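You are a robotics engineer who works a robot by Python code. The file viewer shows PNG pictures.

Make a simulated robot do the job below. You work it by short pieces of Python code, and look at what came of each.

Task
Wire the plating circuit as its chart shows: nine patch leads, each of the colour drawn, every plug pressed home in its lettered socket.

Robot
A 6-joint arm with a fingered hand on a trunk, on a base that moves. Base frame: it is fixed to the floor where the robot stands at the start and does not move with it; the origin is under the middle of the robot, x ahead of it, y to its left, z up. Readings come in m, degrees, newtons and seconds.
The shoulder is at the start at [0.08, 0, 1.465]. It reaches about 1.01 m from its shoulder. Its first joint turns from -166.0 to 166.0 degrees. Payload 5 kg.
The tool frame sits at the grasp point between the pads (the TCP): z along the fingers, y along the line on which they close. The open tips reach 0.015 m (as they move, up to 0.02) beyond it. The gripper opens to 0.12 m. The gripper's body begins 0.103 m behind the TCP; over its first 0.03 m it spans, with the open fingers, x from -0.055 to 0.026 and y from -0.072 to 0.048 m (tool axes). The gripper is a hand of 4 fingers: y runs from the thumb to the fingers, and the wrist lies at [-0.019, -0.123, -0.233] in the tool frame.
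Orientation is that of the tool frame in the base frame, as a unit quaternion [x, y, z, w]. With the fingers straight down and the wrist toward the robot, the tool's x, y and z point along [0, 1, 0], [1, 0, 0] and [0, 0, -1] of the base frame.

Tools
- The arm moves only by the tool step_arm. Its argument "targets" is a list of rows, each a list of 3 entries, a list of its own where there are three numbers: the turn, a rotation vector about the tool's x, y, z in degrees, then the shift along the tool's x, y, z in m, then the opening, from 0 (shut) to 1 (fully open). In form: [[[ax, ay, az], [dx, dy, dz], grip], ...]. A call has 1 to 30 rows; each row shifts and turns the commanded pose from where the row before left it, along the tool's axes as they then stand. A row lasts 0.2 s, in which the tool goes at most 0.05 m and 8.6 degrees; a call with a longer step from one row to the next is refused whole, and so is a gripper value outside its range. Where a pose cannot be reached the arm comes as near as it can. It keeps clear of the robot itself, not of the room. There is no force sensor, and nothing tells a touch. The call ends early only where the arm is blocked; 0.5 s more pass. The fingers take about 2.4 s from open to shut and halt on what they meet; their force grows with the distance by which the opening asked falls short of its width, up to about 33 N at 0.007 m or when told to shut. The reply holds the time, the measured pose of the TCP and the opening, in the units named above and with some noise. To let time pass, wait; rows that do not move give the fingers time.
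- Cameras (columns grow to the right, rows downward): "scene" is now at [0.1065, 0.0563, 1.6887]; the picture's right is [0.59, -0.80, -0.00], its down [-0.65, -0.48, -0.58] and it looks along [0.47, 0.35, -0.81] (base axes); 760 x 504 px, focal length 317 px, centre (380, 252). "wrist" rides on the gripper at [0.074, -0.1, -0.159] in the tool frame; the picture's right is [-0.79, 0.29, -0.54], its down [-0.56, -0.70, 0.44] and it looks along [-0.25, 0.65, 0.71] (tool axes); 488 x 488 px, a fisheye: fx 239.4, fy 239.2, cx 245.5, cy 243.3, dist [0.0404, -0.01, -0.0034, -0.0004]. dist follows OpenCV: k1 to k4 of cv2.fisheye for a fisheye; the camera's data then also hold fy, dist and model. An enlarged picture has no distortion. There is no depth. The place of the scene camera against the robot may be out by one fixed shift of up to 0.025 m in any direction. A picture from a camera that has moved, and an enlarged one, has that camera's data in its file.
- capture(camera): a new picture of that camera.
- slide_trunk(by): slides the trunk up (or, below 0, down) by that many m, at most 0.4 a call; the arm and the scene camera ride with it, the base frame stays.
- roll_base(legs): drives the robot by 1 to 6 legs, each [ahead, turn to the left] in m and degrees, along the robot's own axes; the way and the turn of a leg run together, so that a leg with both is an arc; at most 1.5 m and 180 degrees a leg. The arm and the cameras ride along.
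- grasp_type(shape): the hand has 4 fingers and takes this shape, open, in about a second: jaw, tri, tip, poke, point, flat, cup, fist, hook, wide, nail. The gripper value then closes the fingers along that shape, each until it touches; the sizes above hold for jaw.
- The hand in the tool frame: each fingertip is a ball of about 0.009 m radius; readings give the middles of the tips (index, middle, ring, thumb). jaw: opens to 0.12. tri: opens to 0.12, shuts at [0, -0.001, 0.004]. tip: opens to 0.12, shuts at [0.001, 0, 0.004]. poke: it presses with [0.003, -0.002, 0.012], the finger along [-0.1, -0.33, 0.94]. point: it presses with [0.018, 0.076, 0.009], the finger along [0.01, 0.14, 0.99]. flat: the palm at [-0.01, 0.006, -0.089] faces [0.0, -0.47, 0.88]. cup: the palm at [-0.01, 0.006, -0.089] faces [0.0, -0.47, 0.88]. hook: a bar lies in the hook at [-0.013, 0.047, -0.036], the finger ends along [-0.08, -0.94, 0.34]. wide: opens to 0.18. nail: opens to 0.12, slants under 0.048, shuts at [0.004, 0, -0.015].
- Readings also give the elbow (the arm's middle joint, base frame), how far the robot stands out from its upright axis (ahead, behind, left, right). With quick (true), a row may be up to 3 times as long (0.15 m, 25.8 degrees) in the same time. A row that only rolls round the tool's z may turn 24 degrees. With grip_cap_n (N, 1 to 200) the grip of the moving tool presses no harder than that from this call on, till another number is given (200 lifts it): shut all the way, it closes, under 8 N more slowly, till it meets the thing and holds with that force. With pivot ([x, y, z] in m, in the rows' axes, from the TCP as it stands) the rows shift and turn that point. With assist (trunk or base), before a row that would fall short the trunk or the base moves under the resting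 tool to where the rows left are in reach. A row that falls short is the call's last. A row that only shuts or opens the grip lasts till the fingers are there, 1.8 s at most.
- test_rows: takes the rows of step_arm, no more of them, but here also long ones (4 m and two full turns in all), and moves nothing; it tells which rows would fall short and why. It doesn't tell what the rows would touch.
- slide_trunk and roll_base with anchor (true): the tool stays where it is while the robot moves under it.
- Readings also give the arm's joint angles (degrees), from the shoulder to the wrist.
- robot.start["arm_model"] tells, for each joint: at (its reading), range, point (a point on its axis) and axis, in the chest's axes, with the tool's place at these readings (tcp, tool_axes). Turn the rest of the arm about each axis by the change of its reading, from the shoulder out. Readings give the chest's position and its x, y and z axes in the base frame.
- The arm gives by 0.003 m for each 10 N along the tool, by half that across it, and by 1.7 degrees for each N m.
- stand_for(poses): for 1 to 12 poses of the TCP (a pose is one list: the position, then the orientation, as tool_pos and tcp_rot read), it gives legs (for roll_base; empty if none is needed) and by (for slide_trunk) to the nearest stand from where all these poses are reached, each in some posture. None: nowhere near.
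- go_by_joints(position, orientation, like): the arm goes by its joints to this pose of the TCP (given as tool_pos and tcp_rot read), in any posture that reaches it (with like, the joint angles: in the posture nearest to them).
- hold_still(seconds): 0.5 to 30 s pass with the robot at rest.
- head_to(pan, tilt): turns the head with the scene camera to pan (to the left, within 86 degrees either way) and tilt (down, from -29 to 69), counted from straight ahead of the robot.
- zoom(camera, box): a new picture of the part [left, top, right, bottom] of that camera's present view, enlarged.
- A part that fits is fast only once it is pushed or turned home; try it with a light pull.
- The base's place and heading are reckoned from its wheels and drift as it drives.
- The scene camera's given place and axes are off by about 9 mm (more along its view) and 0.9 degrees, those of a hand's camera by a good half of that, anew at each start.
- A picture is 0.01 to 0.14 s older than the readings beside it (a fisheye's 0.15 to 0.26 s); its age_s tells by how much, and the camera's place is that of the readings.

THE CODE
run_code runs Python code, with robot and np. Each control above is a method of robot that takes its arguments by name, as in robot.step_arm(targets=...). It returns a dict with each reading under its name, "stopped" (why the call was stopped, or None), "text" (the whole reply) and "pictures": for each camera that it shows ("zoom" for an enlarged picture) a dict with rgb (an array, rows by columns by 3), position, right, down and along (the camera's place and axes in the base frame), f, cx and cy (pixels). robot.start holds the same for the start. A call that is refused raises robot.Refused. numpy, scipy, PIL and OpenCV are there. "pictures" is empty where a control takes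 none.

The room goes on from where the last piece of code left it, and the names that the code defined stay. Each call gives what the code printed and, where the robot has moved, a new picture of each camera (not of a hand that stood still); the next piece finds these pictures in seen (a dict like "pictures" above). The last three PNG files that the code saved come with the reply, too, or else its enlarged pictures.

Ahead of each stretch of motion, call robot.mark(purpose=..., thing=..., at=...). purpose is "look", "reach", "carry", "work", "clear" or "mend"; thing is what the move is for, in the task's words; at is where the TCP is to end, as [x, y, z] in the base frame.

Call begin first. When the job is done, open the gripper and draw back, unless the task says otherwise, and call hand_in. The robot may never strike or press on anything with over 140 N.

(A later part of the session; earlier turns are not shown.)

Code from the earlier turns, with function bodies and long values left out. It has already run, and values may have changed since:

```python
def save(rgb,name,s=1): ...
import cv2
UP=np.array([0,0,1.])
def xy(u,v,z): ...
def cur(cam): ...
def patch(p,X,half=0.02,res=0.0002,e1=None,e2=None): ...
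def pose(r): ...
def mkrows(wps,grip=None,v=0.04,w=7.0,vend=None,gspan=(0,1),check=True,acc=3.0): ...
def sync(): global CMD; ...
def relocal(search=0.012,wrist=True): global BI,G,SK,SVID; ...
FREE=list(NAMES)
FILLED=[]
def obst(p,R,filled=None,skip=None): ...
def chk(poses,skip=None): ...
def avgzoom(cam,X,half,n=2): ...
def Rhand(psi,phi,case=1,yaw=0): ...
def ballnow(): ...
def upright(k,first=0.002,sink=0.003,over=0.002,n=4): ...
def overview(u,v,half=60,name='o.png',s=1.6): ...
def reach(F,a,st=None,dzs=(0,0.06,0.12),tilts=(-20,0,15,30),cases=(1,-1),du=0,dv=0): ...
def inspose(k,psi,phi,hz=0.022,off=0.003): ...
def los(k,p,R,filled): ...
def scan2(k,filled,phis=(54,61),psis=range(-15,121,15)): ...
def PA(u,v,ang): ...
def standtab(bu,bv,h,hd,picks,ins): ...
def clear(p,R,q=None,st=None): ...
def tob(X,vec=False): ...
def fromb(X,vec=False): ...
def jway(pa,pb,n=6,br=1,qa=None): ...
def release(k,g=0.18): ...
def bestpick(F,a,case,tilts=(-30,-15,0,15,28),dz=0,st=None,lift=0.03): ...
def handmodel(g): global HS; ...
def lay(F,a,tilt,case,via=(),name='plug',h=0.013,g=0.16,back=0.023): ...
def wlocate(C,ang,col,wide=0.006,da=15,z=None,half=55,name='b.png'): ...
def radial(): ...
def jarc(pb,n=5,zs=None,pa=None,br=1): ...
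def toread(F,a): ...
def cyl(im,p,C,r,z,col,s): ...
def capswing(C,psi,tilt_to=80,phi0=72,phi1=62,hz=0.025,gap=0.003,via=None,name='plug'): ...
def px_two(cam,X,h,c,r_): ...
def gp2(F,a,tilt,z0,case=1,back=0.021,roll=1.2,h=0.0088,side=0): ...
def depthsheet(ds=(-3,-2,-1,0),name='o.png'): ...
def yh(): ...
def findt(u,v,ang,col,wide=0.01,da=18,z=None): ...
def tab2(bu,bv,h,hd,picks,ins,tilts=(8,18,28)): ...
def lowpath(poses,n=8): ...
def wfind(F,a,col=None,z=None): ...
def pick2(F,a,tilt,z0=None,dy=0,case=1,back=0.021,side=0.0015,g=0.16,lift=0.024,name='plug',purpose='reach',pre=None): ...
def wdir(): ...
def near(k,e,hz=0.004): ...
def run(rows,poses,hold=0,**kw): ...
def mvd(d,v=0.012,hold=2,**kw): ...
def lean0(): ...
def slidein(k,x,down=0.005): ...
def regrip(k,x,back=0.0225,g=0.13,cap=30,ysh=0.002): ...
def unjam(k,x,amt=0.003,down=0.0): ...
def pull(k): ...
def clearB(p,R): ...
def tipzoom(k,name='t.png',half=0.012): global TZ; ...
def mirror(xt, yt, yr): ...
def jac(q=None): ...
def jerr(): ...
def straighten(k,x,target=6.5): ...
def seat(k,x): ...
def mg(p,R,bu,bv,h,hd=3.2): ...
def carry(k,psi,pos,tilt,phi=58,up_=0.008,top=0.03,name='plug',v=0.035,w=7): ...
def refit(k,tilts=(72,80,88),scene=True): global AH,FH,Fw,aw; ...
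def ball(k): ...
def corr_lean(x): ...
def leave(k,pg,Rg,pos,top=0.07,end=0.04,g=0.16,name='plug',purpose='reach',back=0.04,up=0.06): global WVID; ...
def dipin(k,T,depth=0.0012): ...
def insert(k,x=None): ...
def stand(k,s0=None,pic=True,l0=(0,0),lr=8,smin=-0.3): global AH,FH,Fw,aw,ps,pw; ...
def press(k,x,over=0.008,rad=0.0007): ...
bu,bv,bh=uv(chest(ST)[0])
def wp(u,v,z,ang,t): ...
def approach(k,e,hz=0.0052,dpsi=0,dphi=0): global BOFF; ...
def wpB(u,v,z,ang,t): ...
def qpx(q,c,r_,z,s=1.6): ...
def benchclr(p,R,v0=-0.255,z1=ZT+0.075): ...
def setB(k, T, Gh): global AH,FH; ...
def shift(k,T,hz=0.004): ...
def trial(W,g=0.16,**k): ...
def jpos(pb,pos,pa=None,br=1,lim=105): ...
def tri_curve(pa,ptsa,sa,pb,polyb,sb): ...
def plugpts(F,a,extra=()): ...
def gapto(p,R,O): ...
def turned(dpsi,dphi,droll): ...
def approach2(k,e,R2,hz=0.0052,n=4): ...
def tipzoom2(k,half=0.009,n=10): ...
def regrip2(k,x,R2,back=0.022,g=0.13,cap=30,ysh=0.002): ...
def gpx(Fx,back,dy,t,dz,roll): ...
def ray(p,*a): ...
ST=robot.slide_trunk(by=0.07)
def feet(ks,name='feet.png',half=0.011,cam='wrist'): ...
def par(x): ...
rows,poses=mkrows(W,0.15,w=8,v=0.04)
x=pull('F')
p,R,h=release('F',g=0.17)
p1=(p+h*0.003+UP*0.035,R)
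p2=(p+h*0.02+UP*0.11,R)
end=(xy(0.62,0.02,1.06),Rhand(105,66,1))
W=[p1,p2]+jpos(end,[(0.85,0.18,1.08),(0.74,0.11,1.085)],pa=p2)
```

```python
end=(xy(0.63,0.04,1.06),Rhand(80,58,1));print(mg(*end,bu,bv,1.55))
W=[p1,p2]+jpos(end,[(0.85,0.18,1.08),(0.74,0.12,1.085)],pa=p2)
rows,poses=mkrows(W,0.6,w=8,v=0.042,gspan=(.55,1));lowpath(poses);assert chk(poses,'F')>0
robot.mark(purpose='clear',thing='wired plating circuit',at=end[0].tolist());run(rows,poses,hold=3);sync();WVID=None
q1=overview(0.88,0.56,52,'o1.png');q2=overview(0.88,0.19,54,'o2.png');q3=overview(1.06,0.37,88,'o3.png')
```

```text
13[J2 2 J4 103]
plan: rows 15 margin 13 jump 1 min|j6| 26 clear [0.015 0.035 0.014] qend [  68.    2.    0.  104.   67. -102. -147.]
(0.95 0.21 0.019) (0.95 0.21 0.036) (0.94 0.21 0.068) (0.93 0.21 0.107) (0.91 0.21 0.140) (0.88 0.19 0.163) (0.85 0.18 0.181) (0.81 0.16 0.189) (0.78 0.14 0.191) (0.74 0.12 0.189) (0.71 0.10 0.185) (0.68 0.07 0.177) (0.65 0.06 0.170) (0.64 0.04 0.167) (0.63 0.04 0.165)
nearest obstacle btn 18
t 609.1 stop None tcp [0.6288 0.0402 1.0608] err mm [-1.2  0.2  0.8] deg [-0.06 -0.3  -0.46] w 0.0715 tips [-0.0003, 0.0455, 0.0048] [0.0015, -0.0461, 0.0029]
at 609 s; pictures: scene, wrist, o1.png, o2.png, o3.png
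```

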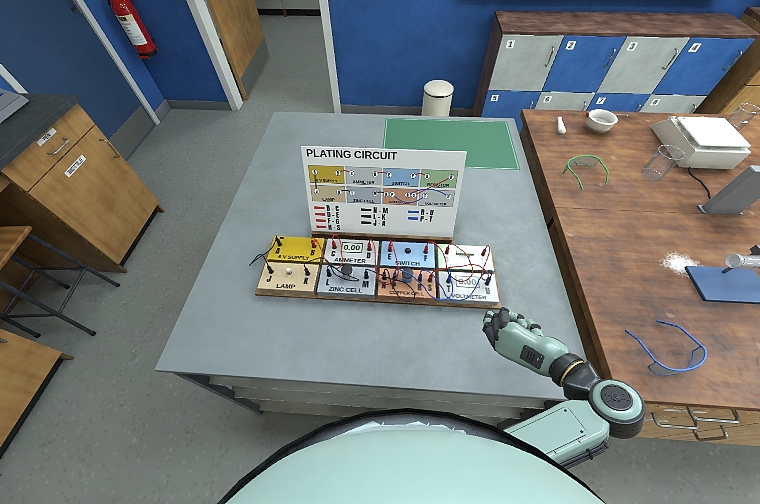

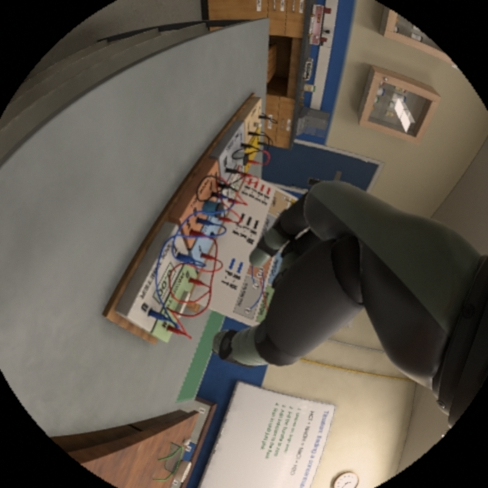

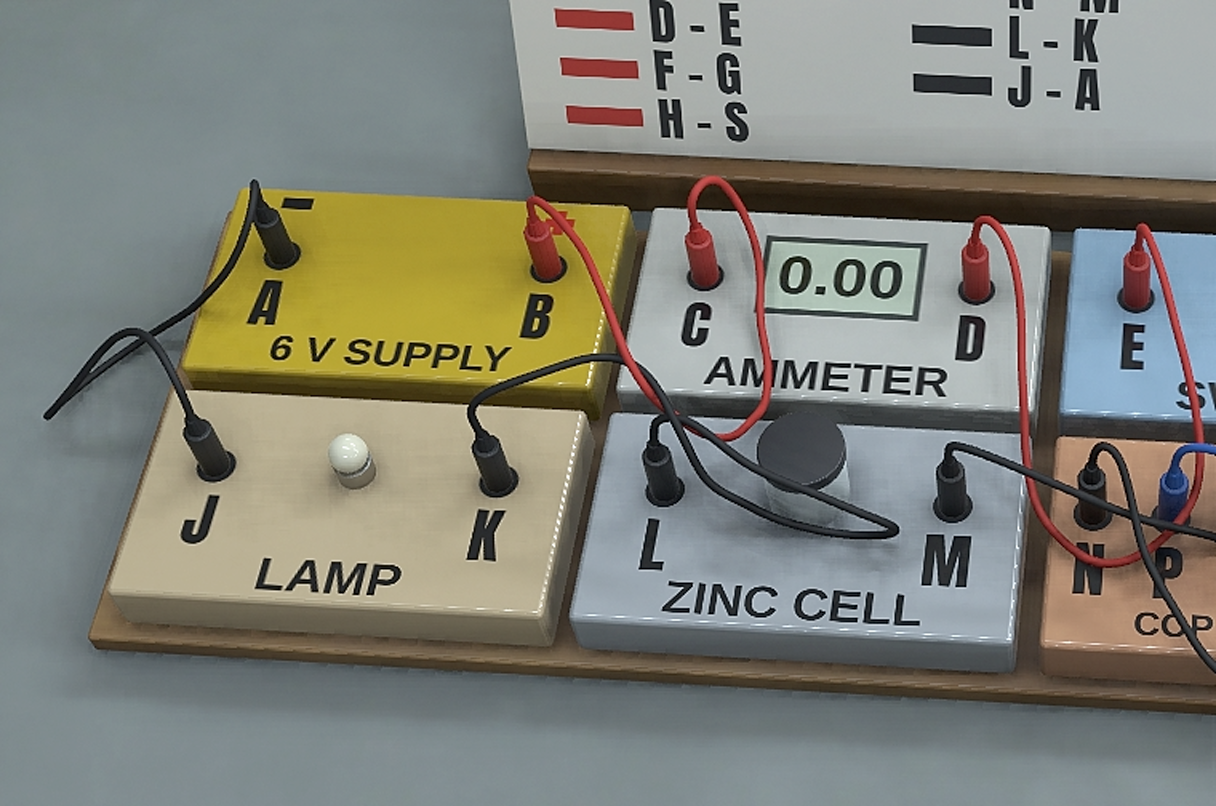

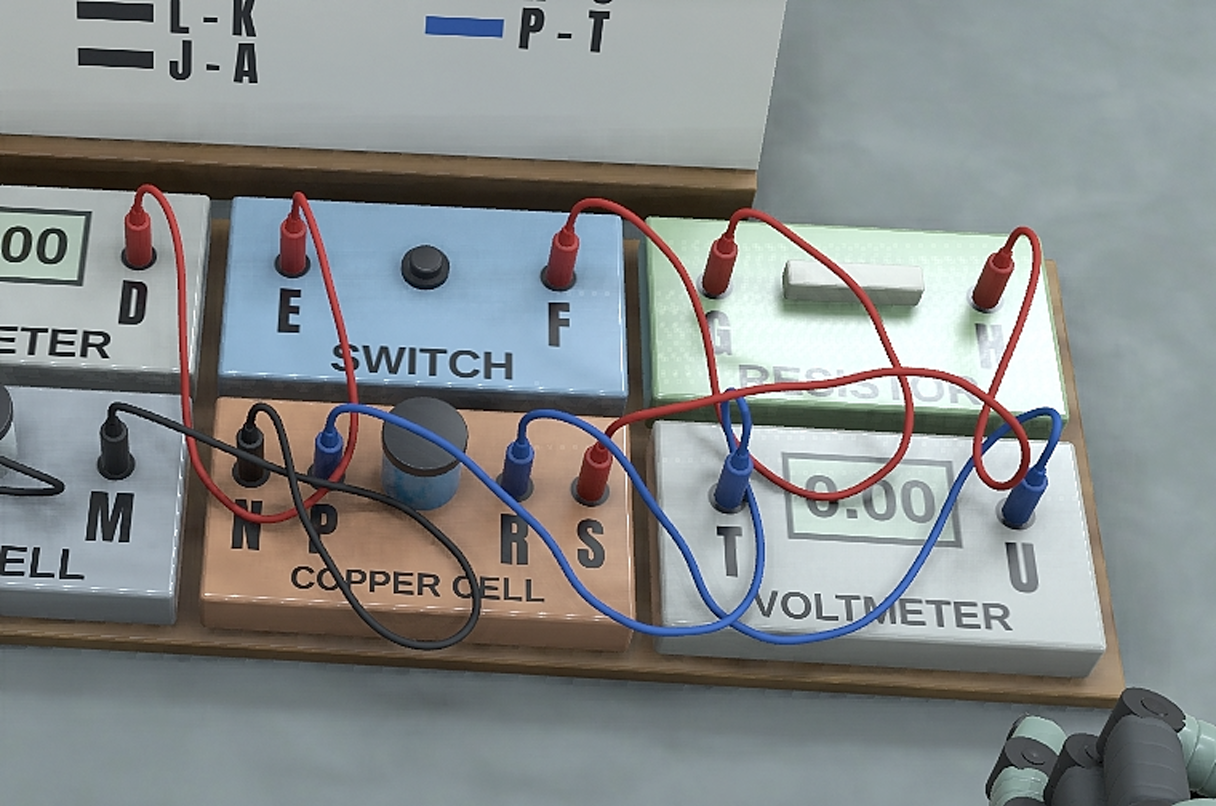

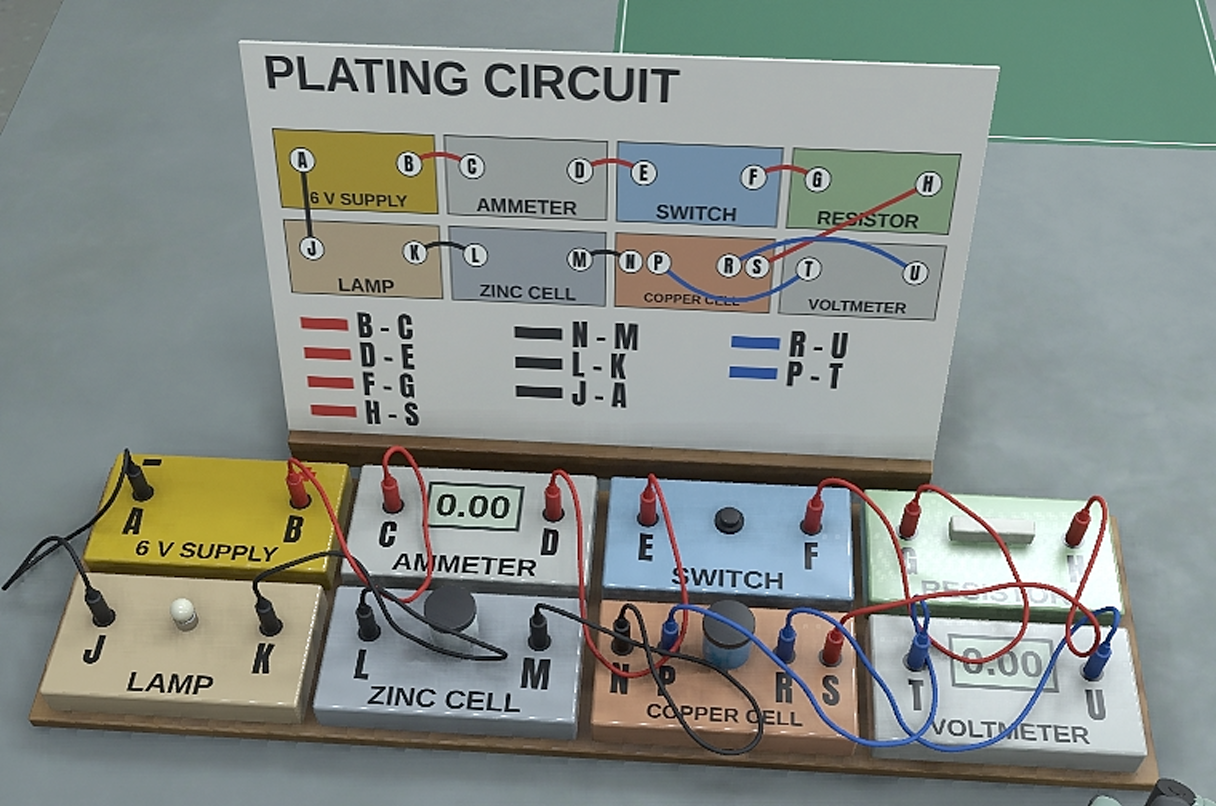

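```python
def feet2(ks,name,cam,half=0.013,cols=6):
    ims=[]
    for k in ks:
        X=SK[k]+UP*0.003;p0=cur(cam);D=np.linalg.norm(X-p0['position'])
        try:p=avgzoom(cam,X,int(np.clip(p0['f']*half*1.7/D,14,70)),3)
        except Exception as ex:print(k,ex);continue
        d=X-p['position'];d/=np.linalg.norm(d);e1=np.cross(d,UP);e1/=np.linalg.norm(e1)
        im=patch(p,X,half,half/120,e1,np.cross(d,e1)).astype(np.float32);lo,hi=np.percentile(im,(1,99.5));im=(255*np.clip((im-lo*.8)/(hi-lo*.8),0,1)**0.7).astype(np.uint8).copy()
        cv2.putText(im,k,(5,25),0,0.9,(255,255,0),2);ims.append(im)
    while len(ims)%cols:ims.append(ims[0]*0)
    save(np.vstack([np.hstack(ims[i:i+cols]) for i in range(0,len(ims),cols)]),name)
ks='ABCDEFGHJKLMNPRSTU'
feet2(ks,'fs.png','scene');feet2(ks,'fw.png','wrist')
print(sorted(FILLED),FREE)
```

```text
['A', 'B', 'C', 'D', 'E', 'F', 'G', 'H', 'J', 'K', 'L', 'M', 'N', 'P', 'R', 'S', 'T', 'U'] []
at 609 s; pictures: fs.png, fw.png
```

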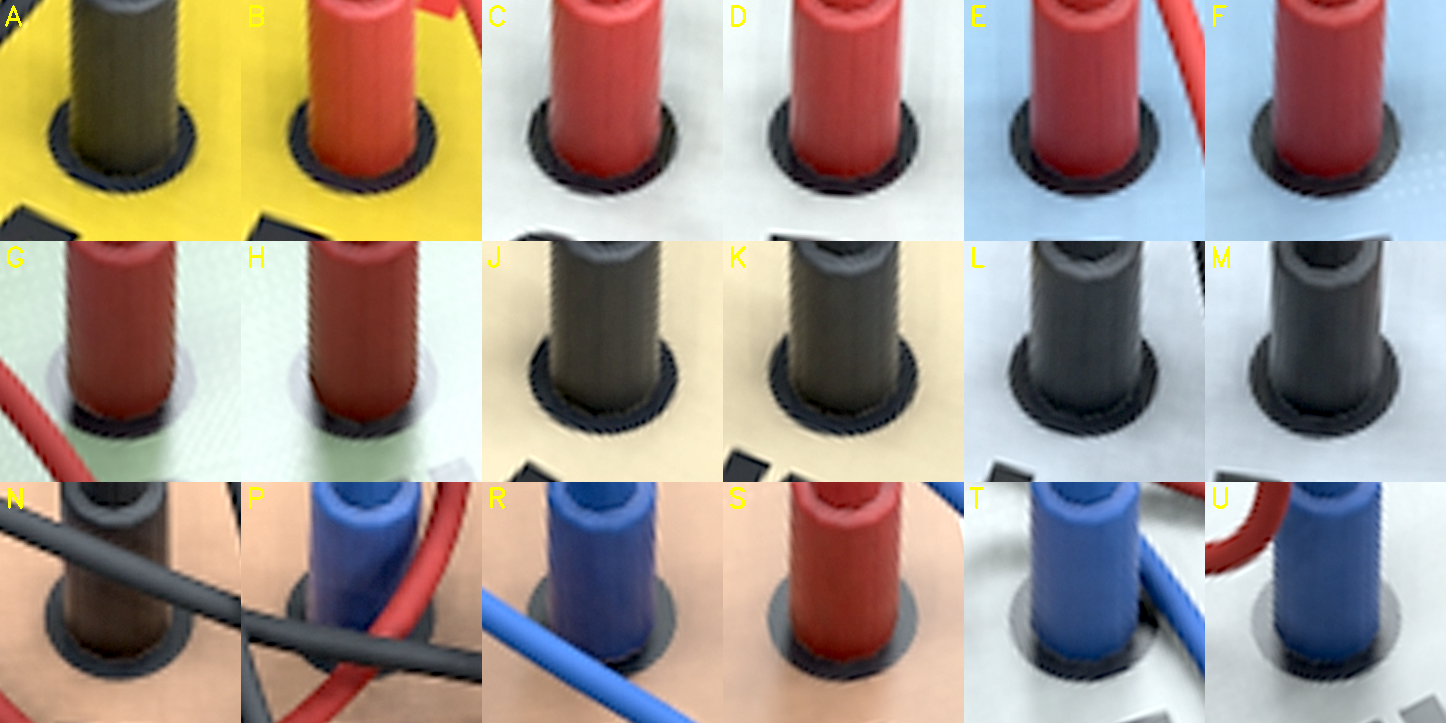

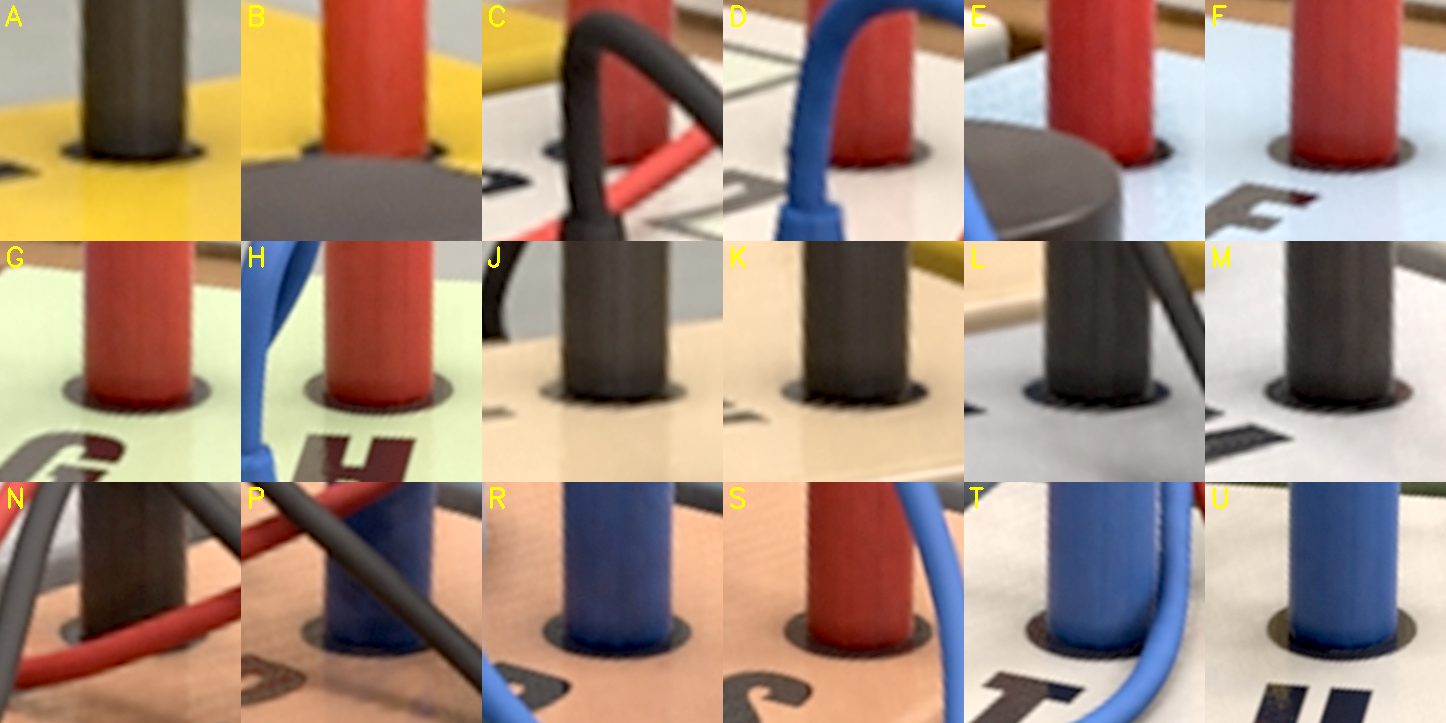

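Request:
hand_in()

```text
Handed in.
```

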